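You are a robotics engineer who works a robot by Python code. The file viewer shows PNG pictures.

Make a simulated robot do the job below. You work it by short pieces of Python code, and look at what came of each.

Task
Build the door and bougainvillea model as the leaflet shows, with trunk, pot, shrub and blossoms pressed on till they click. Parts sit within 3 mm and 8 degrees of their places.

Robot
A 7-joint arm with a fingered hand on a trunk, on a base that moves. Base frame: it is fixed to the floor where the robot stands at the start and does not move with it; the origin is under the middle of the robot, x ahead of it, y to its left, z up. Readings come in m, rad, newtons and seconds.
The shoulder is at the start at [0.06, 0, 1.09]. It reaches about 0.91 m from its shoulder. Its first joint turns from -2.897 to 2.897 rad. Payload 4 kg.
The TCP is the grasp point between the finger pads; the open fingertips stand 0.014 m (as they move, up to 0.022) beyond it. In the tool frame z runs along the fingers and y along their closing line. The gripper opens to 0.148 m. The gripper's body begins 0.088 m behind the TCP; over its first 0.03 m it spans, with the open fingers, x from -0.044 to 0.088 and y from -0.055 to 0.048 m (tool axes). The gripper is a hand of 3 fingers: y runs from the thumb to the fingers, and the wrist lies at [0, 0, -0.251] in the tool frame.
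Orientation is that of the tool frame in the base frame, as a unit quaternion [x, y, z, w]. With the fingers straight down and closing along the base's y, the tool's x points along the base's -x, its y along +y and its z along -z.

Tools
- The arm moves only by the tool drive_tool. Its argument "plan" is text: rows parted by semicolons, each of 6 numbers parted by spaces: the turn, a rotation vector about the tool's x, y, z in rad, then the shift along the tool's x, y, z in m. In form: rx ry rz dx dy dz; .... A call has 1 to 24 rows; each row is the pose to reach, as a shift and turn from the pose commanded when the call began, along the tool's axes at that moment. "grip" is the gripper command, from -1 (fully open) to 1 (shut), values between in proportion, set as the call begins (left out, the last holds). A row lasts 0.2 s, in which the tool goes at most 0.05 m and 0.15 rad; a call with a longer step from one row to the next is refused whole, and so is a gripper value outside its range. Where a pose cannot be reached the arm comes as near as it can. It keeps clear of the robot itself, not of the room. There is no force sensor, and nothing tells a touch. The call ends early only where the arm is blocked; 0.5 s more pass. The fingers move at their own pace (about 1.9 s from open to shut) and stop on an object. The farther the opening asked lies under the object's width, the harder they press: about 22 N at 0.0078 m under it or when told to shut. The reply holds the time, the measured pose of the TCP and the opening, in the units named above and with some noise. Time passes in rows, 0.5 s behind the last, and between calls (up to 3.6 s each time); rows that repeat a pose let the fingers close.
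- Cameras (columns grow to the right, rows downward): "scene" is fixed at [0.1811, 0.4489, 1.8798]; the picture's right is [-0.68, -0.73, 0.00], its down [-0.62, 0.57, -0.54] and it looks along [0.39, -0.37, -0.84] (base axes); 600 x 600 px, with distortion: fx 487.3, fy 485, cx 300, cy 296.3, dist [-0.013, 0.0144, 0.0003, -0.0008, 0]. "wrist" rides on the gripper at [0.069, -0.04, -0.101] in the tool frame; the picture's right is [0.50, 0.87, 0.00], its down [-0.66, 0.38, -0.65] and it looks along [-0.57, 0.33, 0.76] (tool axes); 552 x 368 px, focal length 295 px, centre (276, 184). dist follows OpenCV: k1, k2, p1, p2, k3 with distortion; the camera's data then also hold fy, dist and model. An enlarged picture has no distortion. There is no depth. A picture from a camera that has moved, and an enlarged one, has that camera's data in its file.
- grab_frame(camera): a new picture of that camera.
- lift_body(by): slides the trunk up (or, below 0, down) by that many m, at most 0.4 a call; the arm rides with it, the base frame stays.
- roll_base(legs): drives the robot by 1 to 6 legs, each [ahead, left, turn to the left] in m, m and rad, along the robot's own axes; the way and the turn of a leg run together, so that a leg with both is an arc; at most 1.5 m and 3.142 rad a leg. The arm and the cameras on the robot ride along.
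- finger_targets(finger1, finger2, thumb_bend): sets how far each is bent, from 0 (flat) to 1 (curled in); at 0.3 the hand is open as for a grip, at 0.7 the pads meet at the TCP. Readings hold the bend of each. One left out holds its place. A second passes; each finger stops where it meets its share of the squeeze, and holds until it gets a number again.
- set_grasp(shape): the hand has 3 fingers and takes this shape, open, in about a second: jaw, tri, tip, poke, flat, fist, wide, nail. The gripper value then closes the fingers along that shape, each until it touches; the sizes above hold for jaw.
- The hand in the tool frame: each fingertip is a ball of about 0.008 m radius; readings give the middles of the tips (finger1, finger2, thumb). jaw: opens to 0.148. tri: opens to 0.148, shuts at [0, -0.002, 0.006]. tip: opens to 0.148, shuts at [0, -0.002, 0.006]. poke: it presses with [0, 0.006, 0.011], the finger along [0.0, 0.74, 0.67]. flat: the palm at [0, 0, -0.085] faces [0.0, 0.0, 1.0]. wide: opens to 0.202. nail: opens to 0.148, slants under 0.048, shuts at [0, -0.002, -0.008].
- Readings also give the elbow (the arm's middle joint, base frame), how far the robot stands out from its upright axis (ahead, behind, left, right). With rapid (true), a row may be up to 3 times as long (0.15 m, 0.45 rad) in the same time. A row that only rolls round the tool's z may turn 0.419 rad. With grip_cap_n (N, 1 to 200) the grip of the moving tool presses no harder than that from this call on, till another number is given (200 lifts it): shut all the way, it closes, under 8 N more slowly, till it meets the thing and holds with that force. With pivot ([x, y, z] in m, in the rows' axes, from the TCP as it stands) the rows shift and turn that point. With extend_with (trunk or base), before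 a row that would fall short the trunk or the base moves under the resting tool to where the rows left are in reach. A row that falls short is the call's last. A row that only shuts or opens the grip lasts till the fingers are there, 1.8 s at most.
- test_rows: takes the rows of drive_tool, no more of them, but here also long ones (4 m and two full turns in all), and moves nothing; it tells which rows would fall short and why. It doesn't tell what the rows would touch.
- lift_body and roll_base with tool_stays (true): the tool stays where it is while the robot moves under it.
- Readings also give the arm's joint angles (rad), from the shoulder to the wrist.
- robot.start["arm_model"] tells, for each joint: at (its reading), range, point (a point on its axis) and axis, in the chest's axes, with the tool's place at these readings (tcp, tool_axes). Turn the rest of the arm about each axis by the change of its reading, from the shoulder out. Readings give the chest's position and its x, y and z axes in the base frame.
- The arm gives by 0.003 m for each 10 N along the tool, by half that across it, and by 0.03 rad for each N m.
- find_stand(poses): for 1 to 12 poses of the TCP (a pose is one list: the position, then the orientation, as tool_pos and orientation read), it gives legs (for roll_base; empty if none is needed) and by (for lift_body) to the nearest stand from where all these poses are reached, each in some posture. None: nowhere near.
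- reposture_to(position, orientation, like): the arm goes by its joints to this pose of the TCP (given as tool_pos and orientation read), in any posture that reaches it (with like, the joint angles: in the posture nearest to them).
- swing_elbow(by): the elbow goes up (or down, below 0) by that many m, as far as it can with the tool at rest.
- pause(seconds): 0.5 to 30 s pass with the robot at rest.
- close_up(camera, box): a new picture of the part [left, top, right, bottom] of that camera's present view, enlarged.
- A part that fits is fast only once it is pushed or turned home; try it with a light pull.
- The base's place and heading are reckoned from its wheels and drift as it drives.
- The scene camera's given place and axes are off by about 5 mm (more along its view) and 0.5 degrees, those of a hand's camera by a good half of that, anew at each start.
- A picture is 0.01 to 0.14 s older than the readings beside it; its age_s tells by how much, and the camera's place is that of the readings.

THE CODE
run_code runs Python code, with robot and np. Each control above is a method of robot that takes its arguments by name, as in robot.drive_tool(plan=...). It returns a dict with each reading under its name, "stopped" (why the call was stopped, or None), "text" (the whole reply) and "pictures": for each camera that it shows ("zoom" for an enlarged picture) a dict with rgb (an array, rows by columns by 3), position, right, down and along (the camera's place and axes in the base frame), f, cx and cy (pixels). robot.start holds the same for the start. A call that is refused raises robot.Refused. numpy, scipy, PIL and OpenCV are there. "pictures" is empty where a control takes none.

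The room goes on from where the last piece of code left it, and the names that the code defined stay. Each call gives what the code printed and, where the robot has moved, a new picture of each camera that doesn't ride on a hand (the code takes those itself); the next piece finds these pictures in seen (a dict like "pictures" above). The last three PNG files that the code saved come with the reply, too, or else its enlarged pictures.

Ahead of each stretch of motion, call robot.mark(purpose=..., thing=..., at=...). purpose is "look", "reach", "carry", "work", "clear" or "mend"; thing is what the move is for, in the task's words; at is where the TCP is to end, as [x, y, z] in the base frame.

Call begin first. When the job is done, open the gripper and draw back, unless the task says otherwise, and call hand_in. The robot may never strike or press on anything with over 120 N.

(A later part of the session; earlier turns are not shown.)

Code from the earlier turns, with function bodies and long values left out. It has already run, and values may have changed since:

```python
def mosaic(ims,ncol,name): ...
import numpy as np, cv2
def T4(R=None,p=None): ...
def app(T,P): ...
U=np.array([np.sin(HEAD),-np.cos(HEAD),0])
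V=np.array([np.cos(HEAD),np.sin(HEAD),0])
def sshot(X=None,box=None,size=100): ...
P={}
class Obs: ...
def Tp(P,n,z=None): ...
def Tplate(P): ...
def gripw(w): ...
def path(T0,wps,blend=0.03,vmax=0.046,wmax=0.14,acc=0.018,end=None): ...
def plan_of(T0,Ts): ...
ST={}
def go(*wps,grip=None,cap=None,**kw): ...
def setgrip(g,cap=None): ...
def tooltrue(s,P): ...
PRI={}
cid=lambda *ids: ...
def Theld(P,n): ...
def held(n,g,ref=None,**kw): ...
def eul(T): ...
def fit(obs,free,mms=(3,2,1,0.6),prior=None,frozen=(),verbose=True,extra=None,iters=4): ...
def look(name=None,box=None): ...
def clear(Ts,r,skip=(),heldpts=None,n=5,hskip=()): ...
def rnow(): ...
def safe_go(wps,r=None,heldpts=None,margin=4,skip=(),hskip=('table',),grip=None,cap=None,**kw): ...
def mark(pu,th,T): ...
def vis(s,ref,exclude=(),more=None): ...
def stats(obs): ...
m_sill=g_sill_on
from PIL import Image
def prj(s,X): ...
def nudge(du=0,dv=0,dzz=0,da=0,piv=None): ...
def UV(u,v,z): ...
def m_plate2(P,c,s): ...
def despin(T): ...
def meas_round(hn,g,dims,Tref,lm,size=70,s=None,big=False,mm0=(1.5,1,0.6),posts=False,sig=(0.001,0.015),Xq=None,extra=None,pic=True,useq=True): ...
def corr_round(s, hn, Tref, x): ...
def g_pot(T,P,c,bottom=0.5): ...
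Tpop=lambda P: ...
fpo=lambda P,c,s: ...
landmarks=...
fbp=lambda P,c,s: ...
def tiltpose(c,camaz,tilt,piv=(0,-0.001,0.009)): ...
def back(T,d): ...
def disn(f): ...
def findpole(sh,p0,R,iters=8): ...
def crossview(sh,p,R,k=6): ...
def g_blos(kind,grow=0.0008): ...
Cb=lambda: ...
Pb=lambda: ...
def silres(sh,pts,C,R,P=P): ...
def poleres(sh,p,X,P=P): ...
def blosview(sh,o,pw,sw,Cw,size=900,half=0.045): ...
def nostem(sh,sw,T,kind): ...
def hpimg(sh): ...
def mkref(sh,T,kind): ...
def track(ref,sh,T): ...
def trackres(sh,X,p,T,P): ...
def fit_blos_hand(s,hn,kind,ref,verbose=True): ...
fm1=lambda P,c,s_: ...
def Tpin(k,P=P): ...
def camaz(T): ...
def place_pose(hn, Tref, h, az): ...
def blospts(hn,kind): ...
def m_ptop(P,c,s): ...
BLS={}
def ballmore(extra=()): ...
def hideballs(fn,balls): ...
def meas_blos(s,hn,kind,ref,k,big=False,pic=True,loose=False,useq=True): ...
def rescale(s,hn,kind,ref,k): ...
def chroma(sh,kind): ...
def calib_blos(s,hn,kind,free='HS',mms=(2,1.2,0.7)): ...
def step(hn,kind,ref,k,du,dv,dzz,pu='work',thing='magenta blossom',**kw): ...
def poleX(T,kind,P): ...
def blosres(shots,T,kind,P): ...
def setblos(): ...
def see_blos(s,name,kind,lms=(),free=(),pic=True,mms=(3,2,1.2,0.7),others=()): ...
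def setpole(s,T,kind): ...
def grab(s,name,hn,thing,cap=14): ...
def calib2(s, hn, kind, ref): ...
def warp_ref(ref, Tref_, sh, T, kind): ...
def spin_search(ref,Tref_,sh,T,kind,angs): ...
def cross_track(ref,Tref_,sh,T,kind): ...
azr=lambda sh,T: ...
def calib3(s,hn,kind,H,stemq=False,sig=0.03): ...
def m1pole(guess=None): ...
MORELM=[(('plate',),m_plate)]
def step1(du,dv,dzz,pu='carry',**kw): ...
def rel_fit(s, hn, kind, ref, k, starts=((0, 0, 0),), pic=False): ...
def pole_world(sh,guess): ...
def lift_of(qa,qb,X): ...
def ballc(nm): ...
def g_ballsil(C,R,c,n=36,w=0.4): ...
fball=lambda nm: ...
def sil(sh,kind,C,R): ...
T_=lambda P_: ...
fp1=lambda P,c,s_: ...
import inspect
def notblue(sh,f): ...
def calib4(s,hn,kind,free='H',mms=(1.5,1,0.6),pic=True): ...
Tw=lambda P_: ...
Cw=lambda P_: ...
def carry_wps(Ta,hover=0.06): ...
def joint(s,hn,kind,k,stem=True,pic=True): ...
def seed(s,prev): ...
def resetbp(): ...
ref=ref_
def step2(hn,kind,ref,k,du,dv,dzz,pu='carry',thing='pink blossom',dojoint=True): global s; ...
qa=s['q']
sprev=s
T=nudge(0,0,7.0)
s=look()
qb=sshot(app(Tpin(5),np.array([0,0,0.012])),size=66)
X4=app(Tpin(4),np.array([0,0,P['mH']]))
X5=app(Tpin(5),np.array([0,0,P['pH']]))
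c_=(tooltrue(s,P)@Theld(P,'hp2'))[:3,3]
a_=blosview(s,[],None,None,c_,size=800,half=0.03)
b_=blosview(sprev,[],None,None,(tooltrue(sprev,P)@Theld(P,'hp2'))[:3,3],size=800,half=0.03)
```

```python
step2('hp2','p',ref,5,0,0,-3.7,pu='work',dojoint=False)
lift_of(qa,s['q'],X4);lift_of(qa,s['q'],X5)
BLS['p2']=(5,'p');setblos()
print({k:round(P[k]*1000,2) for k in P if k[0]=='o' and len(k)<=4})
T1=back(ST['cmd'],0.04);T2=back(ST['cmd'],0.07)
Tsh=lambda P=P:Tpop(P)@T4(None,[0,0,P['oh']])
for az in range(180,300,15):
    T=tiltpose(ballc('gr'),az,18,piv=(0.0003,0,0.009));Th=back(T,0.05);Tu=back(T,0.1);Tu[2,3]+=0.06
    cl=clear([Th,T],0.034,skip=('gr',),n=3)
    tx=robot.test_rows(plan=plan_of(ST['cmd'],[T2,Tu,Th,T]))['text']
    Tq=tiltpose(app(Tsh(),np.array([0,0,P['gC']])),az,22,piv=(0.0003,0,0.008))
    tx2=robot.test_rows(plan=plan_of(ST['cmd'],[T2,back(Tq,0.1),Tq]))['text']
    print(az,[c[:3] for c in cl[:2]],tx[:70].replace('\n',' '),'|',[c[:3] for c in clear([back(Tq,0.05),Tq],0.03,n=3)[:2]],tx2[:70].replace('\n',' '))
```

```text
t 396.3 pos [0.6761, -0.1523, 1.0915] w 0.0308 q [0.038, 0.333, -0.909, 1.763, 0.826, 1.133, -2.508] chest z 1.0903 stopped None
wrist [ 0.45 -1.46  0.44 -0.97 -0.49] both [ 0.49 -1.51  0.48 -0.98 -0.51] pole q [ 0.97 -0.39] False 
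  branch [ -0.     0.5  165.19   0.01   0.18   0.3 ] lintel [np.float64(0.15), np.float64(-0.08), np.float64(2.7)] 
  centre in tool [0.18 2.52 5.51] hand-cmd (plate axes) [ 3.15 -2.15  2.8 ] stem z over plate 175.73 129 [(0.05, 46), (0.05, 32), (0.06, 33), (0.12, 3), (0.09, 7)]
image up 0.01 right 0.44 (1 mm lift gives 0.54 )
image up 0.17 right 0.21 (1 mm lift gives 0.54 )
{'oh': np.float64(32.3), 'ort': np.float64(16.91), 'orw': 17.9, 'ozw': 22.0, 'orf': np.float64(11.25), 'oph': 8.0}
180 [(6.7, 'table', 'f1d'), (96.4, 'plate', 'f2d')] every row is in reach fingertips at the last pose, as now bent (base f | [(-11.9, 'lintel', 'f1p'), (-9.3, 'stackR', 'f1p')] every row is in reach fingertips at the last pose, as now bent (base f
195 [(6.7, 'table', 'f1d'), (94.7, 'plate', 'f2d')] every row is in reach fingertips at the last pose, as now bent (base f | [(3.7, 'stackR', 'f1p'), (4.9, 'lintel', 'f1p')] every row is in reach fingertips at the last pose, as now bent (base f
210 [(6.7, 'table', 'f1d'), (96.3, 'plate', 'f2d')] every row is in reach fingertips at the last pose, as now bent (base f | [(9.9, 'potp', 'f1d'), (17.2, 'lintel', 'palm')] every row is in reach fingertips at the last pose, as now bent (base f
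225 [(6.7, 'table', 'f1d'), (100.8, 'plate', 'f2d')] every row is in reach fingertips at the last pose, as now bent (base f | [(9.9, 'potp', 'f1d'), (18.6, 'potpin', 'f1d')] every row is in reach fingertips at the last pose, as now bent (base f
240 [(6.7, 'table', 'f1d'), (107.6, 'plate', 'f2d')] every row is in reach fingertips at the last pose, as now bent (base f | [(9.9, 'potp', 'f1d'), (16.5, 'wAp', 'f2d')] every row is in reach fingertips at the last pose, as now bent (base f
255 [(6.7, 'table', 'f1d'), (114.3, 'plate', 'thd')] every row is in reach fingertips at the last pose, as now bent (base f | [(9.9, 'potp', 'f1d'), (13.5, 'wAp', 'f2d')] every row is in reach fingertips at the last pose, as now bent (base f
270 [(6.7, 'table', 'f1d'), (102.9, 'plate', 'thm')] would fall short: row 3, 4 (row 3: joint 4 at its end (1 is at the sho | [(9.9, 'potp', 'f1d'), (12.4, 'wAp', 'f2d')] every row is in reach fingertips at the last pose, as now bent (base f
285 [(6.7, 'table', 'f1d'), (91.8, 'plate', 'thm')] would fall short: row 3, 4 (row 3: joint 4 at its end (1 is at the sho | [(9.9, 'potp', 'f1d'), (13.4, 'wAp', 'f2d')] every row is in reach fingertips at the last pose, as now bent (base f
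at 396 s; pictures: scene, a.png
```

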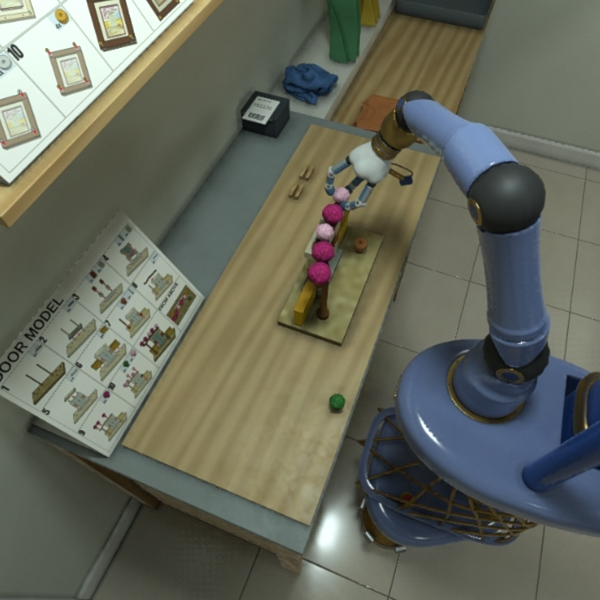

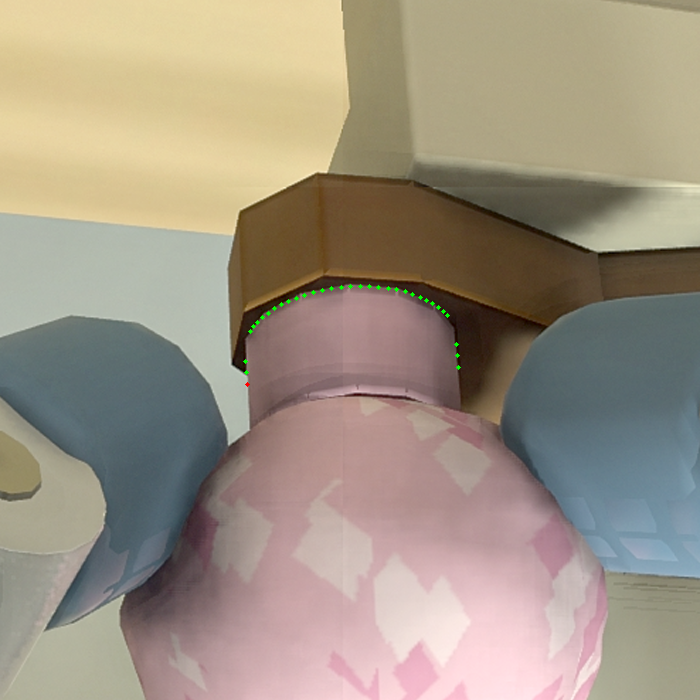

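```python
Tt=tooltrue(s,P);print([clear([back(Tt,d)]*2,0.031,skip=('on_p2','st_p2'),n=1)[0][:3] for d in (0,0.01,0.02,0.04)])
Tg=tiltpose(ballc('gr'),235,18,piv=(0.0003,0,0.009));Th=back(Tg,0.05)
Tu=back(Th,0.06);Tu[2,3]+=0.05
T2=back(ST['cmd'],0.075);T2[:3,3]-=0.02*V
Ts=path(T1,[T2,Tu,Th],blend=0.05);cl=clear([T1]+Ts,0.035,n=4);print(len(Ts),cl[:4])
tx=robot.test_rows(plan=plan_of(ST['cmd'],[T1]+Ts))['text'];print(tx[:60])
if cl[0][0]>8 and 'every row is in reach' in tx:
    mark('clear','pink blossom',T1)
    setgrip(gripw(0.047));print(ST['r']['width'],rnow())
    if ST['r']['width']>0.044:
        go(T1)
        mark('reach','shrub',Th)
        safe_go([T2,Tu,Th],r=0.035,grip=gripw(0.054),blend=0.05,margin=6)
        P['gS']=0.00886
        s=look();see_blos(s,'gr','g')
```

```text
[(11.7, 'on_m1', 'f1d'), (14.2, 'on_m1', 'f1d'), (18.0, 'on_m1', 'f1d'), (29.9, 'on_m1', 'f1d')]
15 [(20.0, 'on_p2', 'f2d', np.float64(0.0)), (20.6, 'on_m2', 'f2d', np.float64(0.49)), (22.5, 'on_m3', 'f2d', np.float64(0.38)), (24.6, 'on_m1', 'f1d', np.float64(0.0))]
every row is in reach
fingertips at the last pose, as now be
t 397.8 pos [0.6745, -0.151, 1.0898] w 0.0485 q [0.038, 0.333, -0.908, 1.765, 0.827, 1.133, -2.508] chest z 1.0902 stopped None
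[[0.0268, 0.0168, 0.0054], [-0.0276, 0.0155, 0.0059], [-0.0005, -0.0307, 0.0056]] [0.57, 0.57, 0.57]
0.0485 [0.0316 0.0317 0.0307]
t 399.0 pos [0.6621, -0.1639, 1.1251] w 0.0476 q [0.04, 0.271, -0.932, 1.721, 0.752, 1.203, -2.459] chest z 1.0902 stopped None
clear [(20.0, 'on_p2', 'f2d', 0.0), (20.6, 'on_m2', 'f2d', 0.49), (22.5, 'on_m3', 'f2d', 0.38), (24.6, 'on_m1', 'f1d', 0.0)]
t 402.5 pos [0.3708, 0.1395, 0.941] w 0.0552 q [0.154, 0.12, 0.927, 2.459, -0.703, 0.677, 0.916] chest z 1.0902 stopped None
centre in tool [ 1.44  0.14 56.5 ] sil 0.49 0.02 55 [(0.05, 28)] err [-0.61 -0.52  2.49 -0.39 -0.54 -0.38] cam [np.float64(0.4), np.float64(-1.8), np.float64(0.2), np.float64(0.2), np.float64(-0.0), np.float64(-0.0)]
at 402 s; pictures: scene, a.png
```

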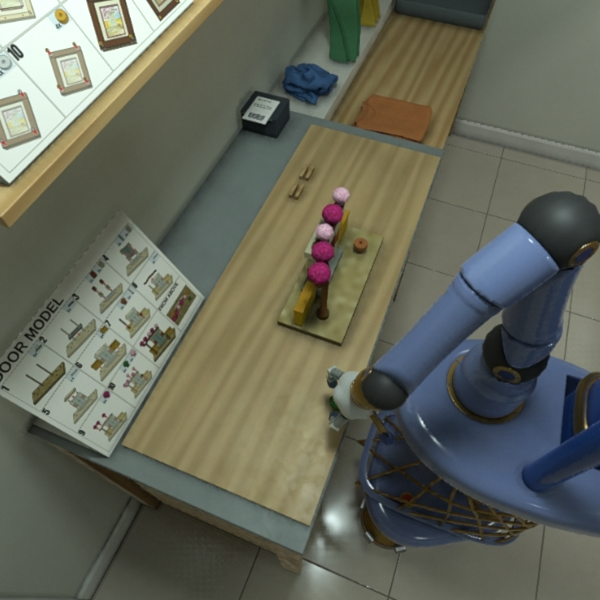

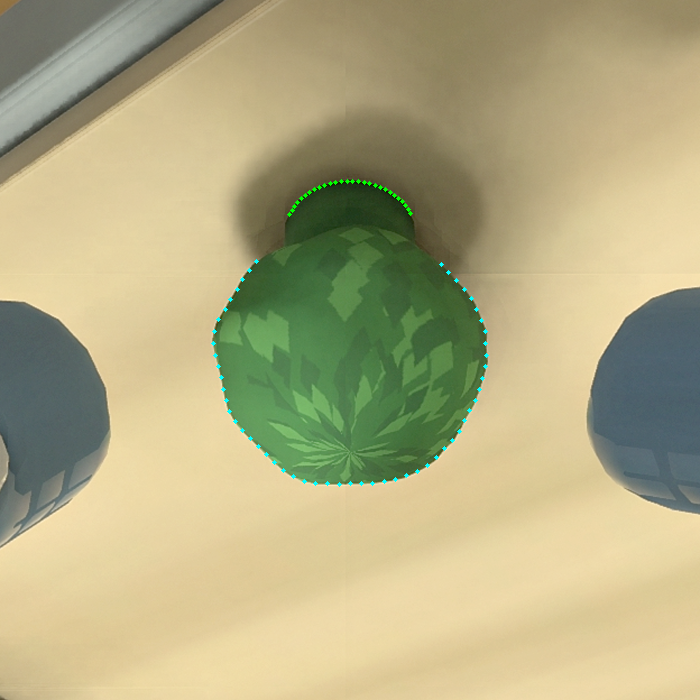

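```python
Xp=app(Tp(P,'gr'),np.array([0,0,P['gH']]));pw=findpole(s,findpole(s,prj(s,Xp)[0],40),18);print(poleres(s,pw,Xp)*1000)
Tg=tiltpose(ballc('gr'),235,18,piv=(0.0003,0.0003,0.0095)); Ta=Tg.copy(); Ta[:3,3]-=tooltrue(s,P)[:3,3]-s['cmd'][:3,3]
print(clear([Tg,Tg],rnow(),skip=('gr',),n=1)[:2])
mark('reach','shrub',Ta)
safe_go([back(Ta,0.025),Ta],skip=('gr',),margin=4,blend=0.012); s=look(); see_blos(s,'gr','g')
Xp=app(Tp(P,'gr'),np.array([0,0,P['gH']]));pw=findpole(s,findpole(s,prj(s,Xp)[0],40),18);print(poleres(s,pw,Xp)*1000)
```

```text
[ 0.0663 -0.1659]
[(6.8, 'table', 'f1d', np.float64(0.0))]
clear [(9.1, 'table', 'f1d', 1.0), (105.7, 'plate', 'f2d', 1.0), (144.5, 'wBp', 'f2p', 1.0), (156.6, 'trunkb', 'f2m', 1.0)]
t 404.0 pos [0.3861, 0.1376, 0.8977] w 0.0552 q [0.052, 0.293, 0.792, 2.482, -1.012, 0.63, 1.178] chest z 1.0902 stopped None
centre in tool [ 2.64 -0.12 10.5 ] sil 0.57 -0.18 55 [(0.04, 30)] err [-2.86 -0.15  1.47 -0.43 -0.53 -0.41] cam [np.float64(0.0), np.float64(-2.1), np.float64(0.4), np.float64(0.4), np.float64(-0.0), np.float64(-0.1)]
[ 0.0963 -0.082 ]
at 404 s; pictures: scene, a.png
```

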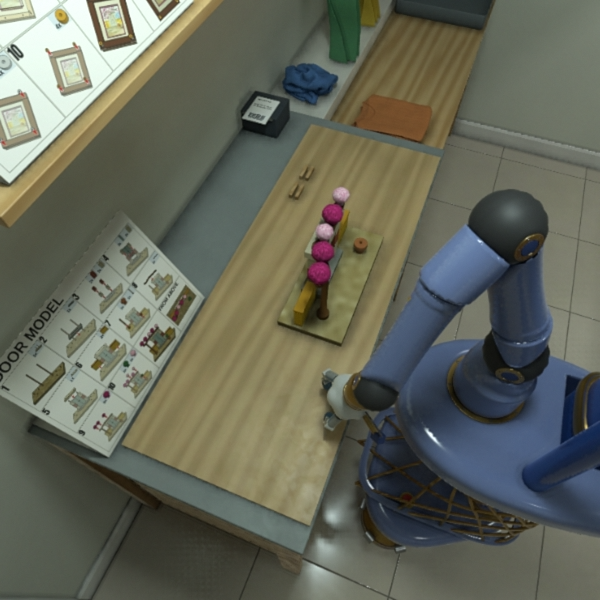

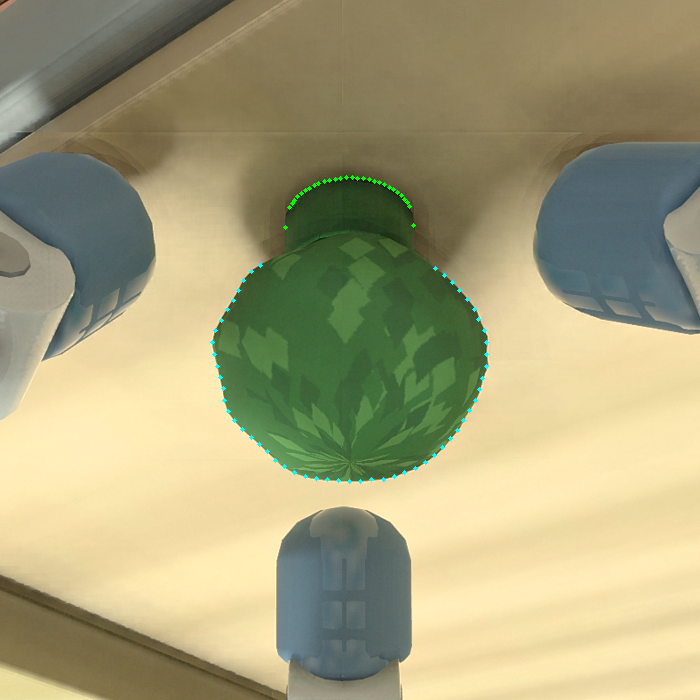

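```python
T=ST['cmd']@T4(None,[0.0022,0,0.0014]);mark('reach','shrub',T);go(T)
s=look();see_blos(s,'gr','g',pic=False)
s,ref=grab(s,'gr','hgr','shrub')
```

```text
t 404.6 pos [0.3838, 0.1381, 0.8974] w 0.0552 q [0.042, 0.302, 0.789, 2.48, -1.025, 0.634, 1.196] chest z 1.0902 stopped None
centre in tool [0.32 0.18 9.67] sil 0.65 -0.09 50 [(0.05, 30)] err [-2.76 -0.45  0.93 -0.37 -0.46 -0.37] cam [np.float64(-0.2), np.float64(-1.6), np.float64(1.0), np.float64(0.2), np.float64(-0.1), np.float64(-0.1)]
pole [np.float64(0.27), np.float64(-0.11), np.float64(38.47)]
t 406.4 pos [0.3837, 0.1382, 0.8974] w 0.0304 q [0.042, 0.302, 0.789, 2.48, -1.025, 0.632, 1.196] chest z 1.0902 stopped None
407.4 [[0.0177, 0.0109, 0.0044], [-0.0176, 0.0096, 0.0046], [0.0003, -0.0205, 0.0051]] 0.0302
tracked 108 rms px 0.041 pole [-0.    0.01] [(0.05, 32)] centre in tool [ 0.03 -0.24  7.98] world tilt [-2.69  3.53]
at 407 s; pictures: scene, a.png
```

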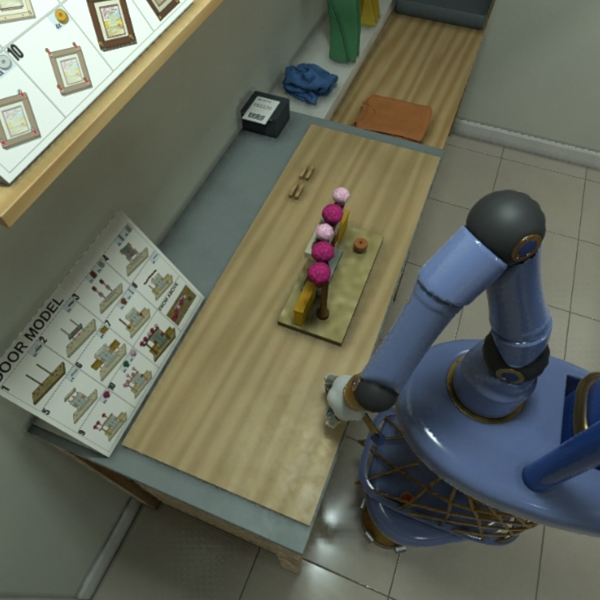

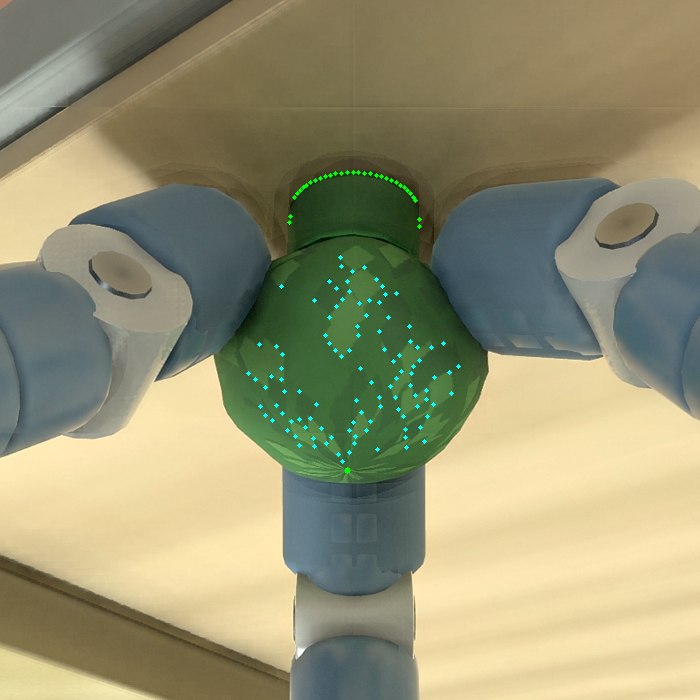

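```python
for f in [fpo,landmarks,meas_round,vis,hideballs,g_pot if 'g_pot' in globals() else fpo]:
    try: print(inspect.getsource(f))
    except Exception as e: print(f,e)
print(MORELM)
for az in range(240,300,10):
    T=place_pose('hgr',Tsh(),-0.001,az);Th=place_pose('hgr',Tsh(),0.03,az);Tu=ST['cmd'].copy();Tu[2,3]+=0.08
    tx=robot.test_rows(plan=plan_of(ST['cmd'],[Tu,Th,T]))['text']
    print(az,np.degrees(np.arccos(-T[2,2])).round(1),[c[:3] for c in clear([Th,T],rnow(),n=3)[:3]],[c[:3] for c in clear([T,back(T,0.04)],0.03,n=3)[:2]],tx[:60].replace('\n',' '))
```

```text
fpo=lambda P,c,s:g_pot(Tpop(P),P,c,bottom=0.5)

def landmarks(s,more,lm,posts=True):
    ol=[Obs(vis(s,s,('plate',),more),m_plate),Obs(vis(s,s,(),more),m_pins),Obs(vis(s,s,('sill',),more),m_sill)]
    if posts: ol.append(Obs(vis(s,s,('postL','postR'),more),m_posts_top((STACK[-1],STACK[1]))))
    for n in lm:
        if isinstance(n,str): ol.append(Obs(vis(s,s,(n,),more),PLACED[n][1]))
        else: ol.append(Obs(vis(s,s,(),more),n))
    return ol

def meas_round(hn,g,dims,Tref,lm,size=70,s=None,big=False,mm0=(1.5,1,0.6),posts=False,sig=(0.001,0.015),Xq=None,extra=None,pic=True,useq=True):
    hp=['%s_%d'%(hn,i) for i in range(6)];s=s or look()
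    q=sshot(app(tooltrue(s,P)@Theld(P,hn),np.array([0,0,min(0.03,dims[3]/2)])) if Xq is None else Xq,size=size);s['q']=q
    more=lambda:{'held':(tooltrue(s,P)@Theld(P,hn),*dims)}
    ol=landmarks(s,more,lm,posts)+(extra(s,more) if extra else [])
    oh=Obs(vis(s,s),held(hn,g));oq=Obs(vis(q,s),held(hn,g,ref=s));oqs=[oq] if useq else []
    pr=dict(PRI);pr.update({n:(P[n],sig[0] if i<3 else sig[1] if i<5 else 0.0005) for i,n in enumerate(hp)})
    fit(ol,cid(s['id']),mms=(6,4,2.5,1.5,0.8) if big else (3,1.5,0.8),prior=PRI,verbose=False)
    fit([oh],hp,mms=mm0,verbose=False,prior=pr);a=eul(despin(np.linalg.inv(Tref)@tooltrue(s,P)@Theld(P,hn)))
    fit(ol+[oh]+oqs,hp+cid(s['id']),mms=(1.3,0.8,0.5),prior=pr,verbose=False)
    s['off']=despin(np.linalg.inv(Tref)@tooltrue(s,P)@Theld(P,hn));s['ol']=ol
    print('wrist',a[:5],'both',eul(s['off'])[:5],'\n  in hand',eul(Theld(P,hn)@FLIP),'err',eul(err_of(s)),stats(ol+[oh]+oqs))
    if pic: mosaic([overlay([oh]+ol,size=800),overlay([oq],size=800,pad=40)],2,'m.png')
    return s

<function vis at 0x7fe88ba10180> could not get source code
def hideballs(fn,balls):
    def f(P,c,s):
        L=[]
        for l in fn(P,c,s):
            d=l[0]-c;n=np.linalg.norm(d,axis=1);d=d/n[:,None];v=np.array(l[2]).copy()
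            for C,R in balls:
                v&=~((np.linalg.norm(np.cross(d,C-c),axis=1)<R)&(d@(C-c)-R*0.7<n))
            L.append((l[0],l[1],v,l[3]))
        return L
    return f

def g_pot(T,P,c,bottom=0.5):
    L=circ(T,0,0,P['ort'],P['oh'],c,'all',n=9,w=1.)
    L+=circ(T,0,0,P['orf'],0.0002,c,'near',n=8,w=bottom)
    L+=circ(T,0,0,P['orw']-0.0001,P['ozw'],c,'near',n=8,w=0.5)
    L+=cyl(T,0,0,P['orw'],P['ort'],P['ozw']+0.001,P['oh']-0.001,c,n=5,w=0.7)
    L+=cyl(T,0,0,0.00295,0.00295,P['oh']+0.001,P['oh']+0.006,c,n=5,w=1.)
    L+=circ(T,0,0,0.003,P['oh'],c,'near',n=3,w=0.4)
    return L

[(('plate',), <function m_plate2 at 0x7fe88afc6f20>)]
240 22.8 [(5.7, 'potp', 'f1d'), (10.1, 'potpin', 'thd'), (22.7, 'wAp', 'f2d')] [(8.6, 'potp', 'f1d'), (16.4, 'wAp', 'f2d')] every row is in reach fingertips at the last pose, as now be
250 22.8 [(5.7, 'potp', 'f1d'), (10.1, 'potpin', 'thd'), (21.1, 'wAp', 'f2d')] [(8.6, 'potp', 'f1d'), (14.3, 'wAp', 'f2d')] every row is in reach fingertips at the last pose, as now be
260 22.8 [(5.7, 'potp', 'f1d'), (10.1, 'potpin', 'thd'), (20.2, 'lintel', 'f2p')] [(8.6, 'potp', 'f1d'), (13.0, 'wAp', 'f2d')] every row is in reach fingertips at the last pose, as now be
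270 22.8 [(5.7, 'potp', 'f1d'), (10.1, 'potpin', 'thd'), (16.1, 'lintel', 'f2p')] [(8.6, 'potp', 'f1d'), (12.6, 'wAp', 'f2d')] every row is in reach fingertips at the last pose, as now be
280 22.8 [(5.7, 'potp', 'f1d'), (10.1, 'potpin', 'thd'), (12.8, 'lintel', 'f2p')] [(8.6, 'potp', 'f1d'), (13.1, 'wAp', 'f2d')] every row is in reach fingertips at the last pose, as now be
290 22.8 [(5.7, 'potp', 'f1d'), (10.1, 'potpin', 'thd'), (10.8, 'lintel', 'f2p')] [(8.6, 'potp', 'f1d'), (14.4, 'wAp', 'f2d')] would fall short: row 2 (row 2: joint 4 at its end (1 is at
at 407 s; pictures: scene
```

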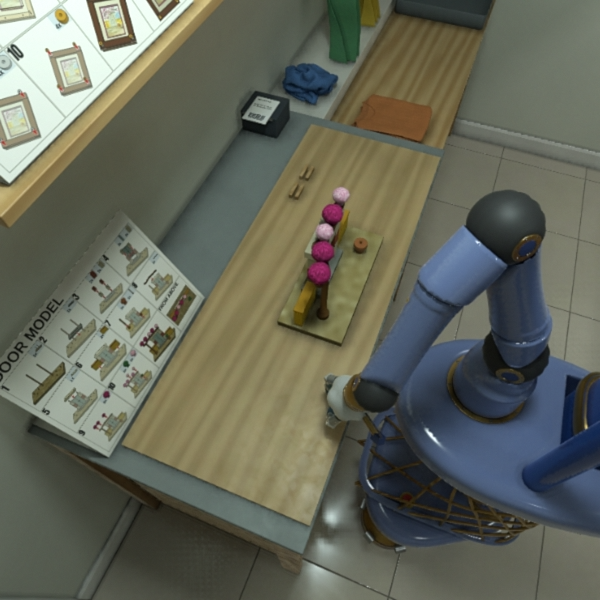

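```python
Ta=place_pose('hgr',Tsh(),0.018,272);Ta[:3,3]-=Tplate(P)[:3,:3]@np.array([2.0,-1.8,1.5])/1000
T0=ST['cmd'];T1=T0.copy();T1[2,3]+=0.07
Th=back(Ta,0.03)
Tn=back(Ta,0.04);Tn[:3,3]+=-0.02*V-0.06*U
wps=[T1,Tn,Th,Ta]
Ts=path(T0,wps,blend=0.04);print(len(Ts),clear([T0]+Ts,rnow(),skip=('table',),heldpts=blospts('hgr','g'),hskip=('table',),n=4)[:6])
mark('carry','shrub',Ta)
safe_go(wps,heldpts=blospts('hgr','g'),skip=('table',),margin=7,blend=0.04)
s=look()
def meas_shrub(s,ref,big=False,pic=True,mode='track',stem=True,prev=None,sigp=1.):
    hn,kind='hgr','g';hp=['%s_%d'%(hn,i) for i in range(6)];Tw=lambda P_:tooltrue(s,P_)@Theld(P_,hn)
    if prev: seed(s,prev)
    fit_blos_hand(s,hn,kind,ref,verbose=False);o,ex,pw,sw,X,p=s['bl']
    balls=lambda:[(app(Tw(P),np.array([0,0,P['gC']])),P['gR']+0.002),(app(Tw(P),np.array([0,0,0.003])),0.0098)]
    pr=dict(PRI);pr.update({n:(P[n],0.001 if i<3 else 0.02) for i,n in enumerate(hp)});pr.update({n:(P[n] if prev else 0,0.002 if i<3 else 0.003) for i,n in enumerate(cid(s['id']))})
    pr.update({'popu':(POP0[0],0.0002),'popv':(POP0[1],0.0002),'popz':(POP0[2],0.0002)})
    mk=lambda:[Obs(vis(s,s,('pot',)),notblue(s,hideballs(fpo,balls()))),Obs(vis(s,s,('plate',)),hideballs(m_plate2,balls())),Obs(vis(s,s,('sill',)),hideballs(m_sill,balls()))]
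    ol=mk();fit(ol,cid(s['id']),mms=(6,4,2.5,1.5,0.8) if big else (3,1.5,0.8),prior=pr,verbose=False)
    ol=mk();fit(ol,cid(s['id'])+['popu','popv','popz'],mms=(1.2,0.6),prior=pr,verbose=False)
    a=eul(despin(np.linalg.inv(Tsh())@Tw(P)))[:5]
    q=s.get('q') or sshot(app(Tw(P),np.array([0,0,0.005])),size=66);s['q']=q
    pq=findpole(q,findpole(q,prj(q,poleX(Tw(P),kind,P))[0],24),18);rq=poleres(q,pq,poleX(Tw(P),kind,P))
    oq=[Obs(vis(q,s,('pot',)),notblue(q,hideballs(fpo,balls())))]
    if mode=='joint':
        P.update(polex=0.,poley=0.);pr.update({n:(P[n],0.003 if i<3 else 0.05) for i,n in enumerate(hp)});pr['gH']=(0.0384,0.0002)
        if stem: oq.append(Obs(q,notblue(q,held(hn,g_blos(kind,0.0003),ref=s))))
        fit(ol+[o]+oq,hp+cid(s['id'])+['popu','popv','popz','gH'],mms=(1.5,1,0.6),prior=pr,extra=lambda P_:blosres([(s,pw,None),(q,pq,None)],Tw(P_),kind,P_),verbose=False)
    s['off']=despin(np.linalg.inv(Tsh())@Tw(P))
    print('wrist',a,mode,eul(s['off'])[:5],'pole q',(rq*1000).round(2),(poleres(q,pq,poleX(Tw(P),kind,P))*1000).round(2),'pot',[round(P[n]*1000,2) for n in('popu','popv','popz','gH')],
      '\n  centre in tool',(app(Theld(P,hn),np.array([0,0,P['gC']]))*1000).round(2),'hand-cmd',(Tplate(P)[:3,:3].T@(tooltrue(s,P)[:3,3]-s['cmd'][:3,3])*1000).round(2),'cam',[round(P[n]*1000,1) for n in cid(s['id'])],len(X),stats([x for x in ol+[o]+oq if x.ok is not None]))
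    if pic: mosaic([blosview(s,[o]+ol,pw,None,app(Tw(P),np.array([0,0,-0.005])),size=900,half=0.06),blosview(q,[x for x in oq if x.ok is not None],pq,None,app(Tw(P),np.array([0,0,0.003])),size=900,half=0.045)],2,'m.png')
    return s
POP0=[P['popu'],P['popv'],P['popz']]
s=meas_shrub(s,ref,big=True)
```

```text
13 [(7.8, 'potpin', 'held', np.float64(1.0)), (14.7, 'lintel', 'f2p', np.float64(0.99)), (16.3, 'potp', 'held', np.float64(1.0)), (20.3, 'branch', 'f2p', np.float64(0.96))]
clear [(7.8, 'potpin', 'held', 1.0), (14.7, 'lintel', 'f2p', 0.99), (16.3, 'potp', 'held', 1.0), (20.3, 'branch', 'f2p', 0.96)]
would fall short: row 5, 6, 7 (row 5: joint 4 at its end (1 is at the shoulder); short by 0.024 m and 0.035 rad; another posture of the arm reaches the last pose; with extend_with the robot looks for a place from which the rows are in reach)
fingertips at the last pose, as now bent (base frame): [[0.619, -0.181, 0.959], [0.652, -0.184, 0.97], [0.635, -0.213, 0.959]]
Traceback (most recent call last):
  File "code360", line 8, in <module>
    safe_go(wps,heldpts=blospts('hgr','g'),skip=('table',),margin=7,blend=0.04)
    ~~~~~~~^^^^^^^^^^^^^^^^^^^^^^^^^^^^^^^^^^^^^^^^^^^^^^^^^^^^^^^^^^^^^^^^^^^^
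  File "code75", line 9, in safe_go
    if 'every row is in reach' not in tx: print(tx);raise RuntimeError('reach')
                                                    ^^^^^^^^^^^^^^^^^^^^^^^^^^^
RuntimeError: reach
at 407 s; pictures: scene
```

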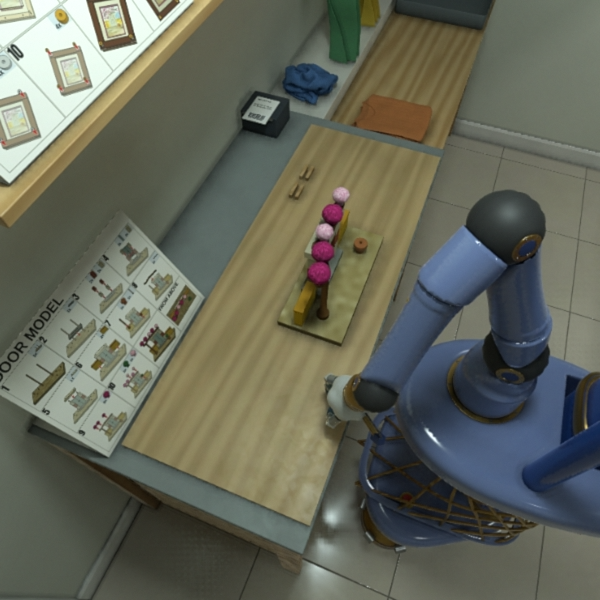

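```python
print(Tn[:3,3]@U,Tn[:3,3]@V,T1[:3,3]@U,T1[:3,3]@V)
best=None
for vv in (0.44,0.455,0.47):
  for azm,tl in ((235,18),(235,10),(245,10),(220,15)):
    Tm=tiltpose(UV(0.21,vv,0.965),azm,tl)
    wps=[T1,Tm,Tn,Th,Ta];Ts=path(T0,wps,blend=0.04)
    cl=clear([T0]+Ts,rnow(),skip=('table','potpin','potp'),heldpts=blospts('hgr','g'),hskip=('table','potpin','potp'),n=4)
    tx=robot.test_rows(plan=plan_of(T0,Ts))['text']
    print(vv,azm,tl,len(Ts),[c[:3] for c in cl[:3]],tx[:90].replace('\n',' '))
```

```text
0.3876102021334155 0.4527663452437914 0.04107347100245017 0.4089286207079637
0.44 235 18 14 [(14.8, 'lintel', 'f2p'), (20.3, 'branch', 'f2p'), (20.7, 'stackR', 'f2p')] every row is in reach fingertips at the last pose, as now bent (base frame): [[0.619, -0.1
0.44 235 10 14 [(14.7, 'lintel', 'f2p'), (18.8, 'trunk', 'f2p'), (20.3, 'branch', 'f2p')] every row is in reach fingertips at the last pose, as now bent (base frame): [[0.619, -0.1
0.44 245 10 13 [(14.7, 'lintel', 'f2p'), (15.0, 'trunk', 'f2p'), (19.8, 'trunkpin', 'f2p')] every row is in reach fingertips at the last pose, as now bent (base frame): [[0.619, -0.1
0.44 220 15 16 [(14.8, 'lintel', 'f2p'), (20.3, 'branch', 'f2p'), (20.7, 'stackR', 'f2p')] every row is in reach fingertips at the last pose, as now bent (base frame): [[0.619, -0.1
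0.455 235 18 14 [(11.7, 'trunk', 'f2p'), (14.8, 'lintel', 'f2p'), (16.3, 'branch', 'f2p')] every row is in reach fingertips at the last pose, as now bent (base frame): [[0.619, -0.1
0.455 235 10 14 [(5.8, 'trunk', 'f2p'), (10.6, 'trunkpin', 'f2p'), (11.8, 'branch', 'f2p')] every row is in reach fingertips at the last pose, as now bent (base frame): [[0.619, -0.1
0.455 245 10 13 [(2.1, 'trunk', 'f2p'), (6.9, 'trunkpin', 'f2p'), (9.3, 'branch', 'f2p')] every row is in reach fingertips at the last pose, as now bent (base frame): [[0.619, -0.1
0.455 220 15 16 [(14.8, 'lintel', 'f2p'), (16.3, 'trunk', 'f2p'), (16.6, 'on_m2', 'palm')] every row is in reach fingertips at the last pose, as now bent (base frame): [[0.619, -0.1
0.47 235 18 14 [(-1.1, 'trunk', 'f2p'), (3.7, 'trunkpin', 'f2p'), (5.8, 'branch', 'f2p')] every row is in reach fingertips at the last pose, as now bent (base frame): [[0.619, -0.1
0.47 235 10 14 [(-7.3, 'trunk', 'f2p'), (-2.5, 'trunkpin', 'f2p'), (0.8, 'on_m2', 'palm')] every row is in reach fingertips at the last pose, as now bent (base frame): [[0.619, -0.1
0.47 245 10 13 [(-10.7, 'trunk', 'f2p'), (-5.9, 'trunkpin', 'f2p'), (-1.0, 'branch', 'f2p')] every row is in reach fingertips at the last pose, as now bent (base frame): [[0.619, -0.1
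0.47 220 15 16 [(3.1, 'trunk', 'f2p'), (4.4, 'on_m2', 'palm'), (7.2, 'branch', 'f2p')] every row is in reach fingertips at the last pose, as now bent (base frame): [[0.619, -0.1
at 407 s; pictures: scene
```

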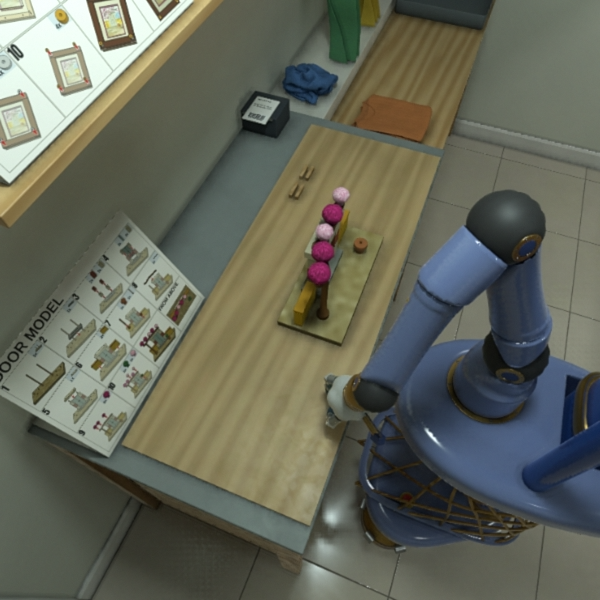

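```python
Tm=tiltpose(UV(0.21,0.433,0.965),228,17);wps=[T1,Tm,Tn,Th,Ta];Ts=path(T0,wps,blend=0.04)
print(clear([T0]+Ts,rnow(),skip=('table','potpin','potp','lintel','stackR'),heldpts=blospts('hgr','g'),hskip=('table','potpin','potp'),n=4)[:4])
def meas_shrub(s,ref,big=False,pic=True,mode='track',stem=True,prev=None,sigp=1.):
    hn,kind='hgr','g';hp=['%s_%d'%(hn,i) for i in range(6)];Tw=lambda P_:tooltrue(s,P_)@Theld(P_,hn)
    if prev: seed(s,prev)
    fit_blos_hand(s,hn,kind,ref,verbose=False);o,ex,pw,sw,X,p=s['bl']
    balls=lambda:[(app(Tw(P),np.array([0,0,P['gC']])),P['gR']+0.002),(app(Tw(P),np.array([0,0,0.003])),0.0098)]
    pr=dict(PRI);pr.update({n:(P[n],0.001 if i<3 else 0.02) for i,n in enumerate(hp)});pr.update({n:(P[n] if prev else 0,0.002 if i<3 else 0.003) for i,n in enumerate(cid(s['id']))})
    pr.update({'popu':(POP0[0],0.0002),'popv':(POP0[1],0.0002),'popz':(POP0[2],0.0002)})
    mk=lambda:[Obs(vis(s,s,('pot',)),notblue(s,hideballs(fpo,balls()))),Obs(vis(s,s,('plate',)),hideballs(m_plate2,balls())),Obs(vis(s,s,('sill',)),hideballs(m_sill,balls()))]
    ol=mk();fit(ol,cid(s['id']),mms=(6,4,2.5,1.5,0.8) if big else (3,1.5,0.8),prior=pr,verbose=False)
    ol=mk();fit(ol,cid(s['id'])+['popu','popv','popz'],mms=(1.2,0.6),prior=pr,verbose=False)
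    a=eul(despin(np.linalg.inv(Tsh())@Tw(P)))[:5]
    q=s.get('q') or sshot(app(Tw(P),np.array([0,0,0.005])),size=66);s['q']=q
    pq=findpole(q,findpole(q,prj(q,poleX(Tw(P),kind,P))[0],24),18);rq=poleres(q,pq,poleX(Tw(P),kind,P))
    oq=[Obs(vis(q,s,('pot',)),notblue(q,hideballs(fpo,balls())))]
    if mode=='joint':
        P.update(polex=0.,poley=0.);pr.update({n:(P[n],0.003 if i<3 else 0.05) for i,n in enumerate(hp)});pr['gH']=(0.0384,0.0002)
        if stem: oq.append(Obs(q,notblue(q,held(hn,g_blos(kind,0.0003),ref=s))))
        fit(ol+[o]+oq,hp+cid(s['id'])+['popu','popv','popz','gH'],mms=(1.5,1,0.6),prior=pr,extra=lambda P_:blosres([(s,pw,None),(q,pq,None)],Tw(P_),kind,P_),verbose=False)
    else: fit(oq,['popu','popv'],mms=(1,),prior={'popu':(P['popu'],1e-6),'popv':(P['popv'],1e-6)},verbose=False)
    s['off']=despin(np.linalg.inv(Tsh())@Tw(P))
    print('wrist',a,mode,eul(s['off'])[:5],'pole q',(rq*1000).round(2),(poleres(q,pq,poleX(Tw(P),kind,P))*1000).round(2),'pot',[round(P[n]*1000,2) for n in('popu','popv','popz','gH')],
      '\n  centre in tool',(app(Theld(P,hn),np.array([0,0,P['gC']]))*1000).round(2),'hand-cmd',(Tplate(P)[:3,:3].T@(tooltrue(s,P)[:3,3]-s['cmd'][:3,3])*1000).round(2),'cam',[round(P[n]*1000,1) for n in cid(s['id'])],len(X),stats([x for x in ol+[o]+oq if x.ok is not None]))
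    if pic: mosaic([blosview(s,[o]+ol,pw,None,app(Tw(P),np.array([0,0,-0.005])),size=900,half=0.06),blosview(q,[x for x in oq if x.ok is not None],pq,None,app(Tw(P),np.array([0,0,0.003])),size=900,half=0.045)],2,'m.png')
    return s
POP0=[P['popu'],P['popv'],P['popz']]
mark('carry','shrub',Ta)
safe_go(wps,heldpts=blospts('hgr','g'),skip=('table',),margin=7,blend=0.04)
s=look();s=meas_shrub(s,ref,big=True)
```

```text
[(20.3, 'branch', 'f2p', np.float64(0.96)), (23.6, 'wAp', 'f2d', np.float64(1.0)), (25.4, 'st_p2', 'f2p', np.float64(0.94)), (26.7, 'on_p2', 'f2p', np.float64(0.92))]
clear [(7.8, 'potpin', 'held', 1.0), (14.8, 'lintel', 'f2p', 0.99), (16.3, 'potp', 'held', 1.0), (20.3, 'branch', 'f2p', 0.96)]
t 411.0 pos [0.6342, -0.194, 0.9671] w 0.0294 q [0.6, 0.274, -0.236, 2.108, 0.672, 0.564, -2.423] chest z 1.0901 stopped None
wrist [ 2.17  0.81 19.06 -0.8  -1.62] track [ 2.17  0.81 19.06 -0.8  -1.62] pole q [-0.18  0.88] [-0.18  0.88] pot [np.float64(-0.38), np.float64(0.1), np.float64(0.3), np.float64(38.47)] 
  centre in tool [-0.25 -0.14  7.79] hand-cmd [ 3.4  -0.8   2.21] cam [np.float64(3.8), np.float64(-3.3), np.float64(-1.8), np.float64(-1.5), np.float64(-5.7), np.float64(4.3)] 105 [(0.06, 88), (0.07, 19), (0.06, 65), (0.04, 32), (0.26, 61)]
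at 411 s; pictures: scene, m.png
```

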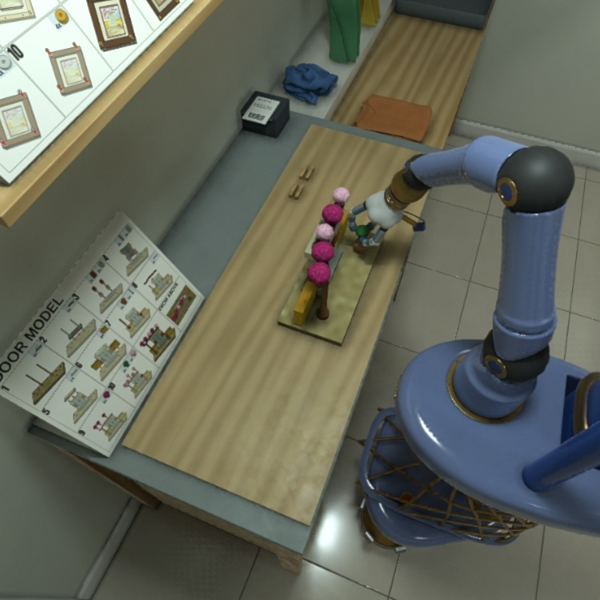

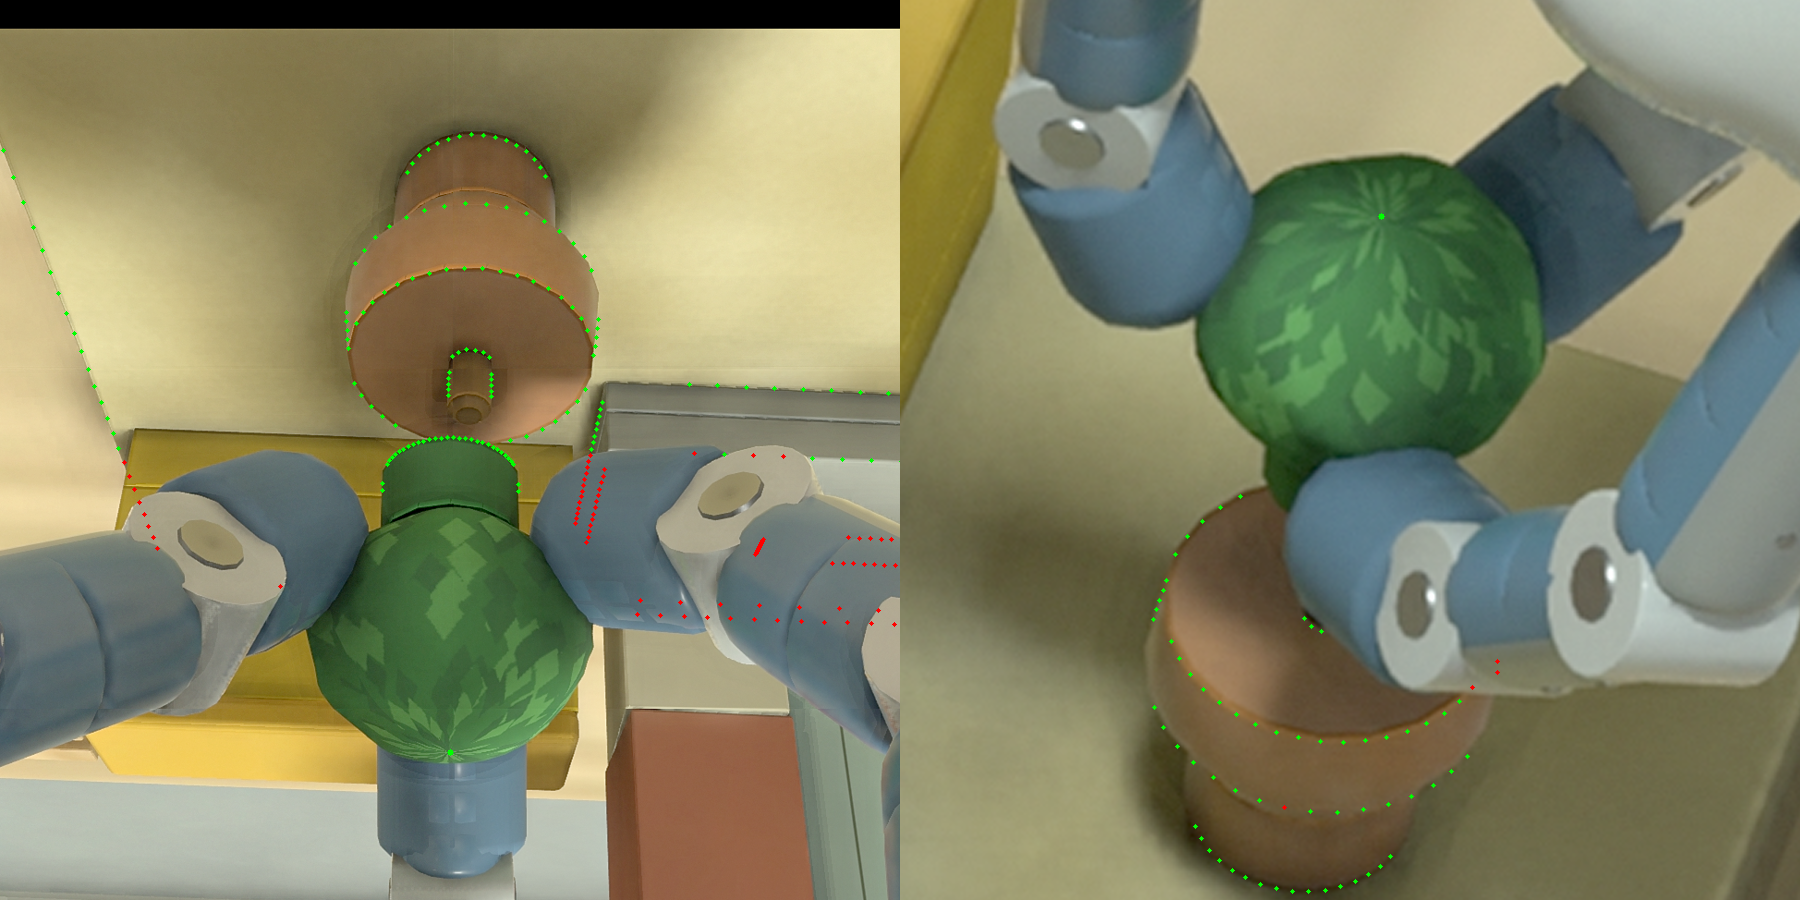

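```python
Ta=corr_round(s,'hgr',Tsh(),[0,0,10.2,-0.3,-0.3,0]);mark('carry','shrub',Ta);pid=s['id']
go(Ta);s=look();s=meas_shrub(s,ref,prev=pid)
```

```text
t 411.6 pos [0.6317, -0.1916, 0.9586] w 0.0294 q [0.63, 0.29, -0.213, 2.121, 0.726, 0.56, -2.477] chest z 1.0901 stopped None
wrist [-1.55  0.01 10.33 -0.22 -0.37] track [-1.55  0.01 10.33 -0.22 -0.37] pole q [-0.1   0.89] [-0.1   0.89] pot [np.float64(-0.33), np.float64(0.05), np.float64(0.23), np.float64(38.47)] 
  centre in tool [-0.23 -0.14  7.73] hand-cmd [ 1.92 -0.85  2.12] cam [np.float64(3.4), np.float64(-3.4), np.float64(-1.2), np.float64(-0.1), np.float64(-8.3), np.float64(3.2)] 103 [(0.06, 76), (0.05, 20), (0.05, 54), (0.04, 32), (0.27, 48)]
at 412 s; pictures: scene, m.png
```

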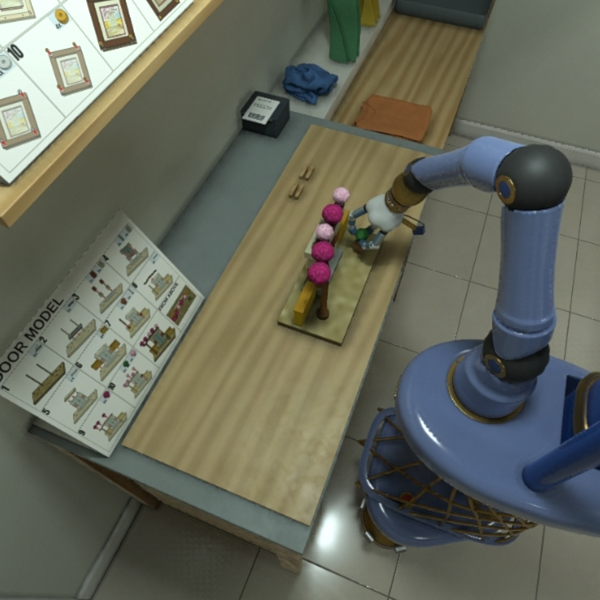

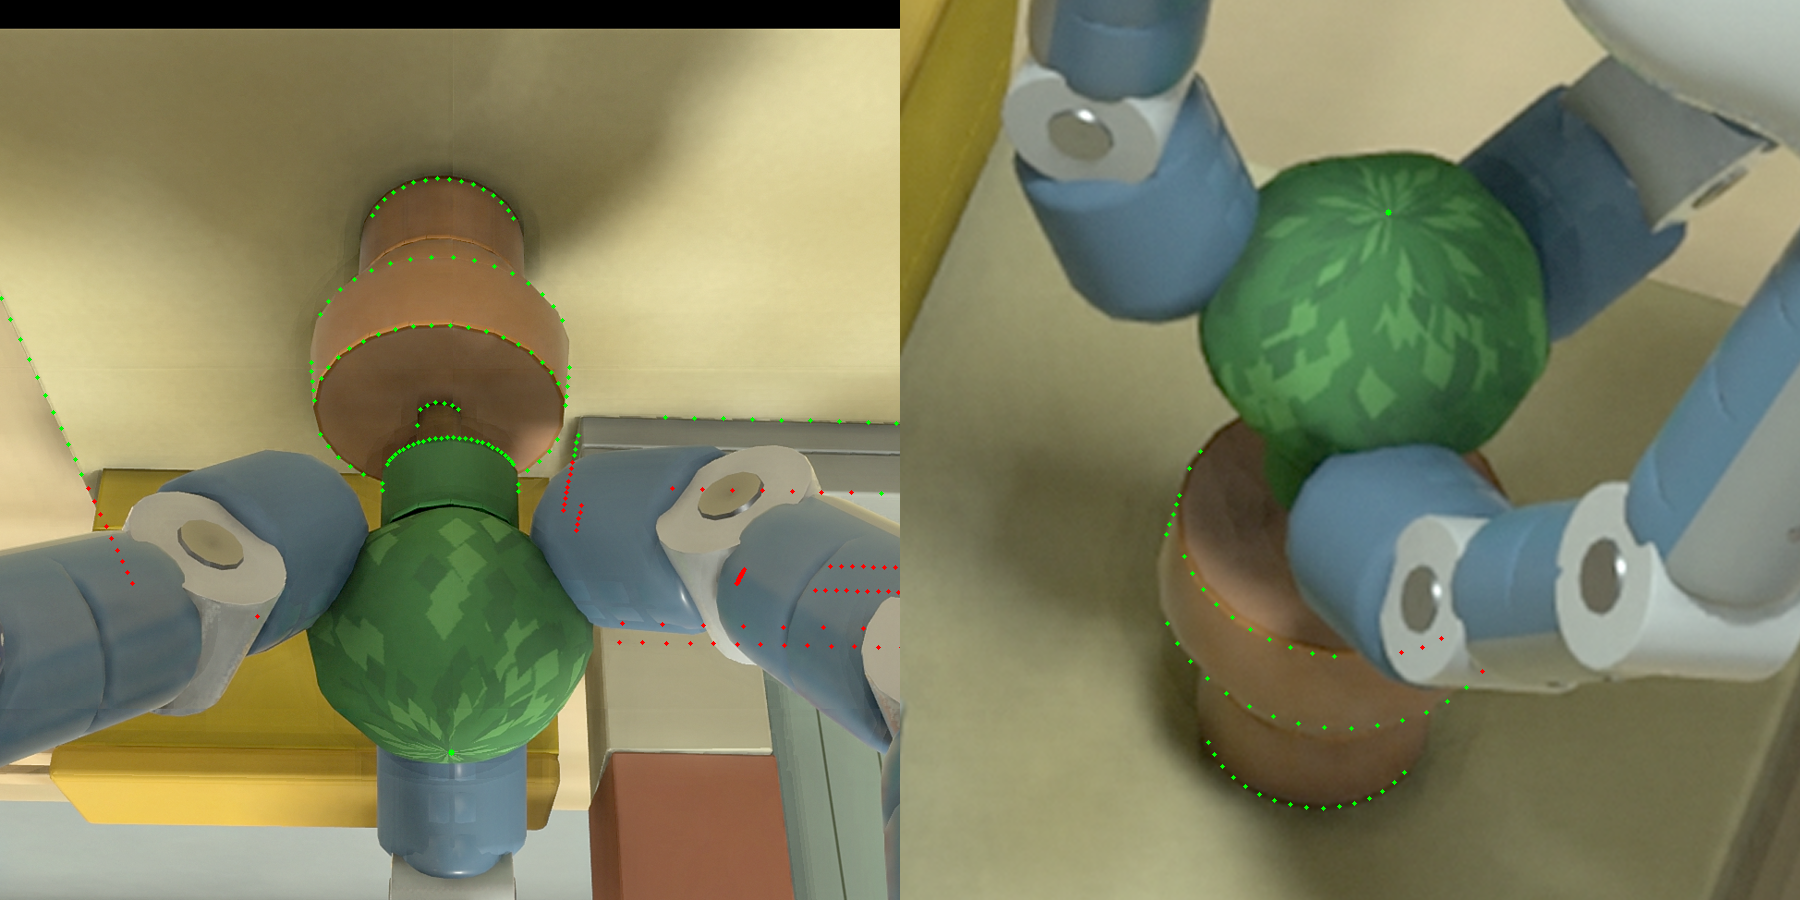

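```python
def step3(du,dv,dzz,pu='carry',**kw):
    global s
    pid=s['id'];T=nudge(du,dv,dzz);mark(pu,'shrub',T);go(T);s=look();s=meas_shrub(s,ref,prev=pid,**kw)
step3(1.35,0,-1.5)
```

```text
t 412.1 pos [0.6325, -0.1935, 0.9577] w 0.0294 q [0.635, 0.297, -0.211, 2.117, 0.731, 0.559, -2.485] chest z 1.0901 stopped None
wrist [-0.05  0.67  8.63 -0.26 -0.31] track [-0.05  0.67  8.63 -0.26 -0.31] pole q [-0.12  0.88] [-0.12  0.88] pot [np.float64(-0.39), np.float64(0.05), np.float64(0.23), np.float64(38.47)] 
  centre in tool [-0.24 -0.18  7.71] hand-cmd [ 1.99 -0.16  1.91] cam [np.float64(3.8), np.float64(-2.3), np.float64(-0.5), np.float64(-1.7), np.float64(-8.9), np.float64(2.4)] 109 [(0.06, 76), (0.06, 19), (0.05, 52), (0.04, 32), (0.29, 48)]
at 412 s; pictures: scene, m.png
```

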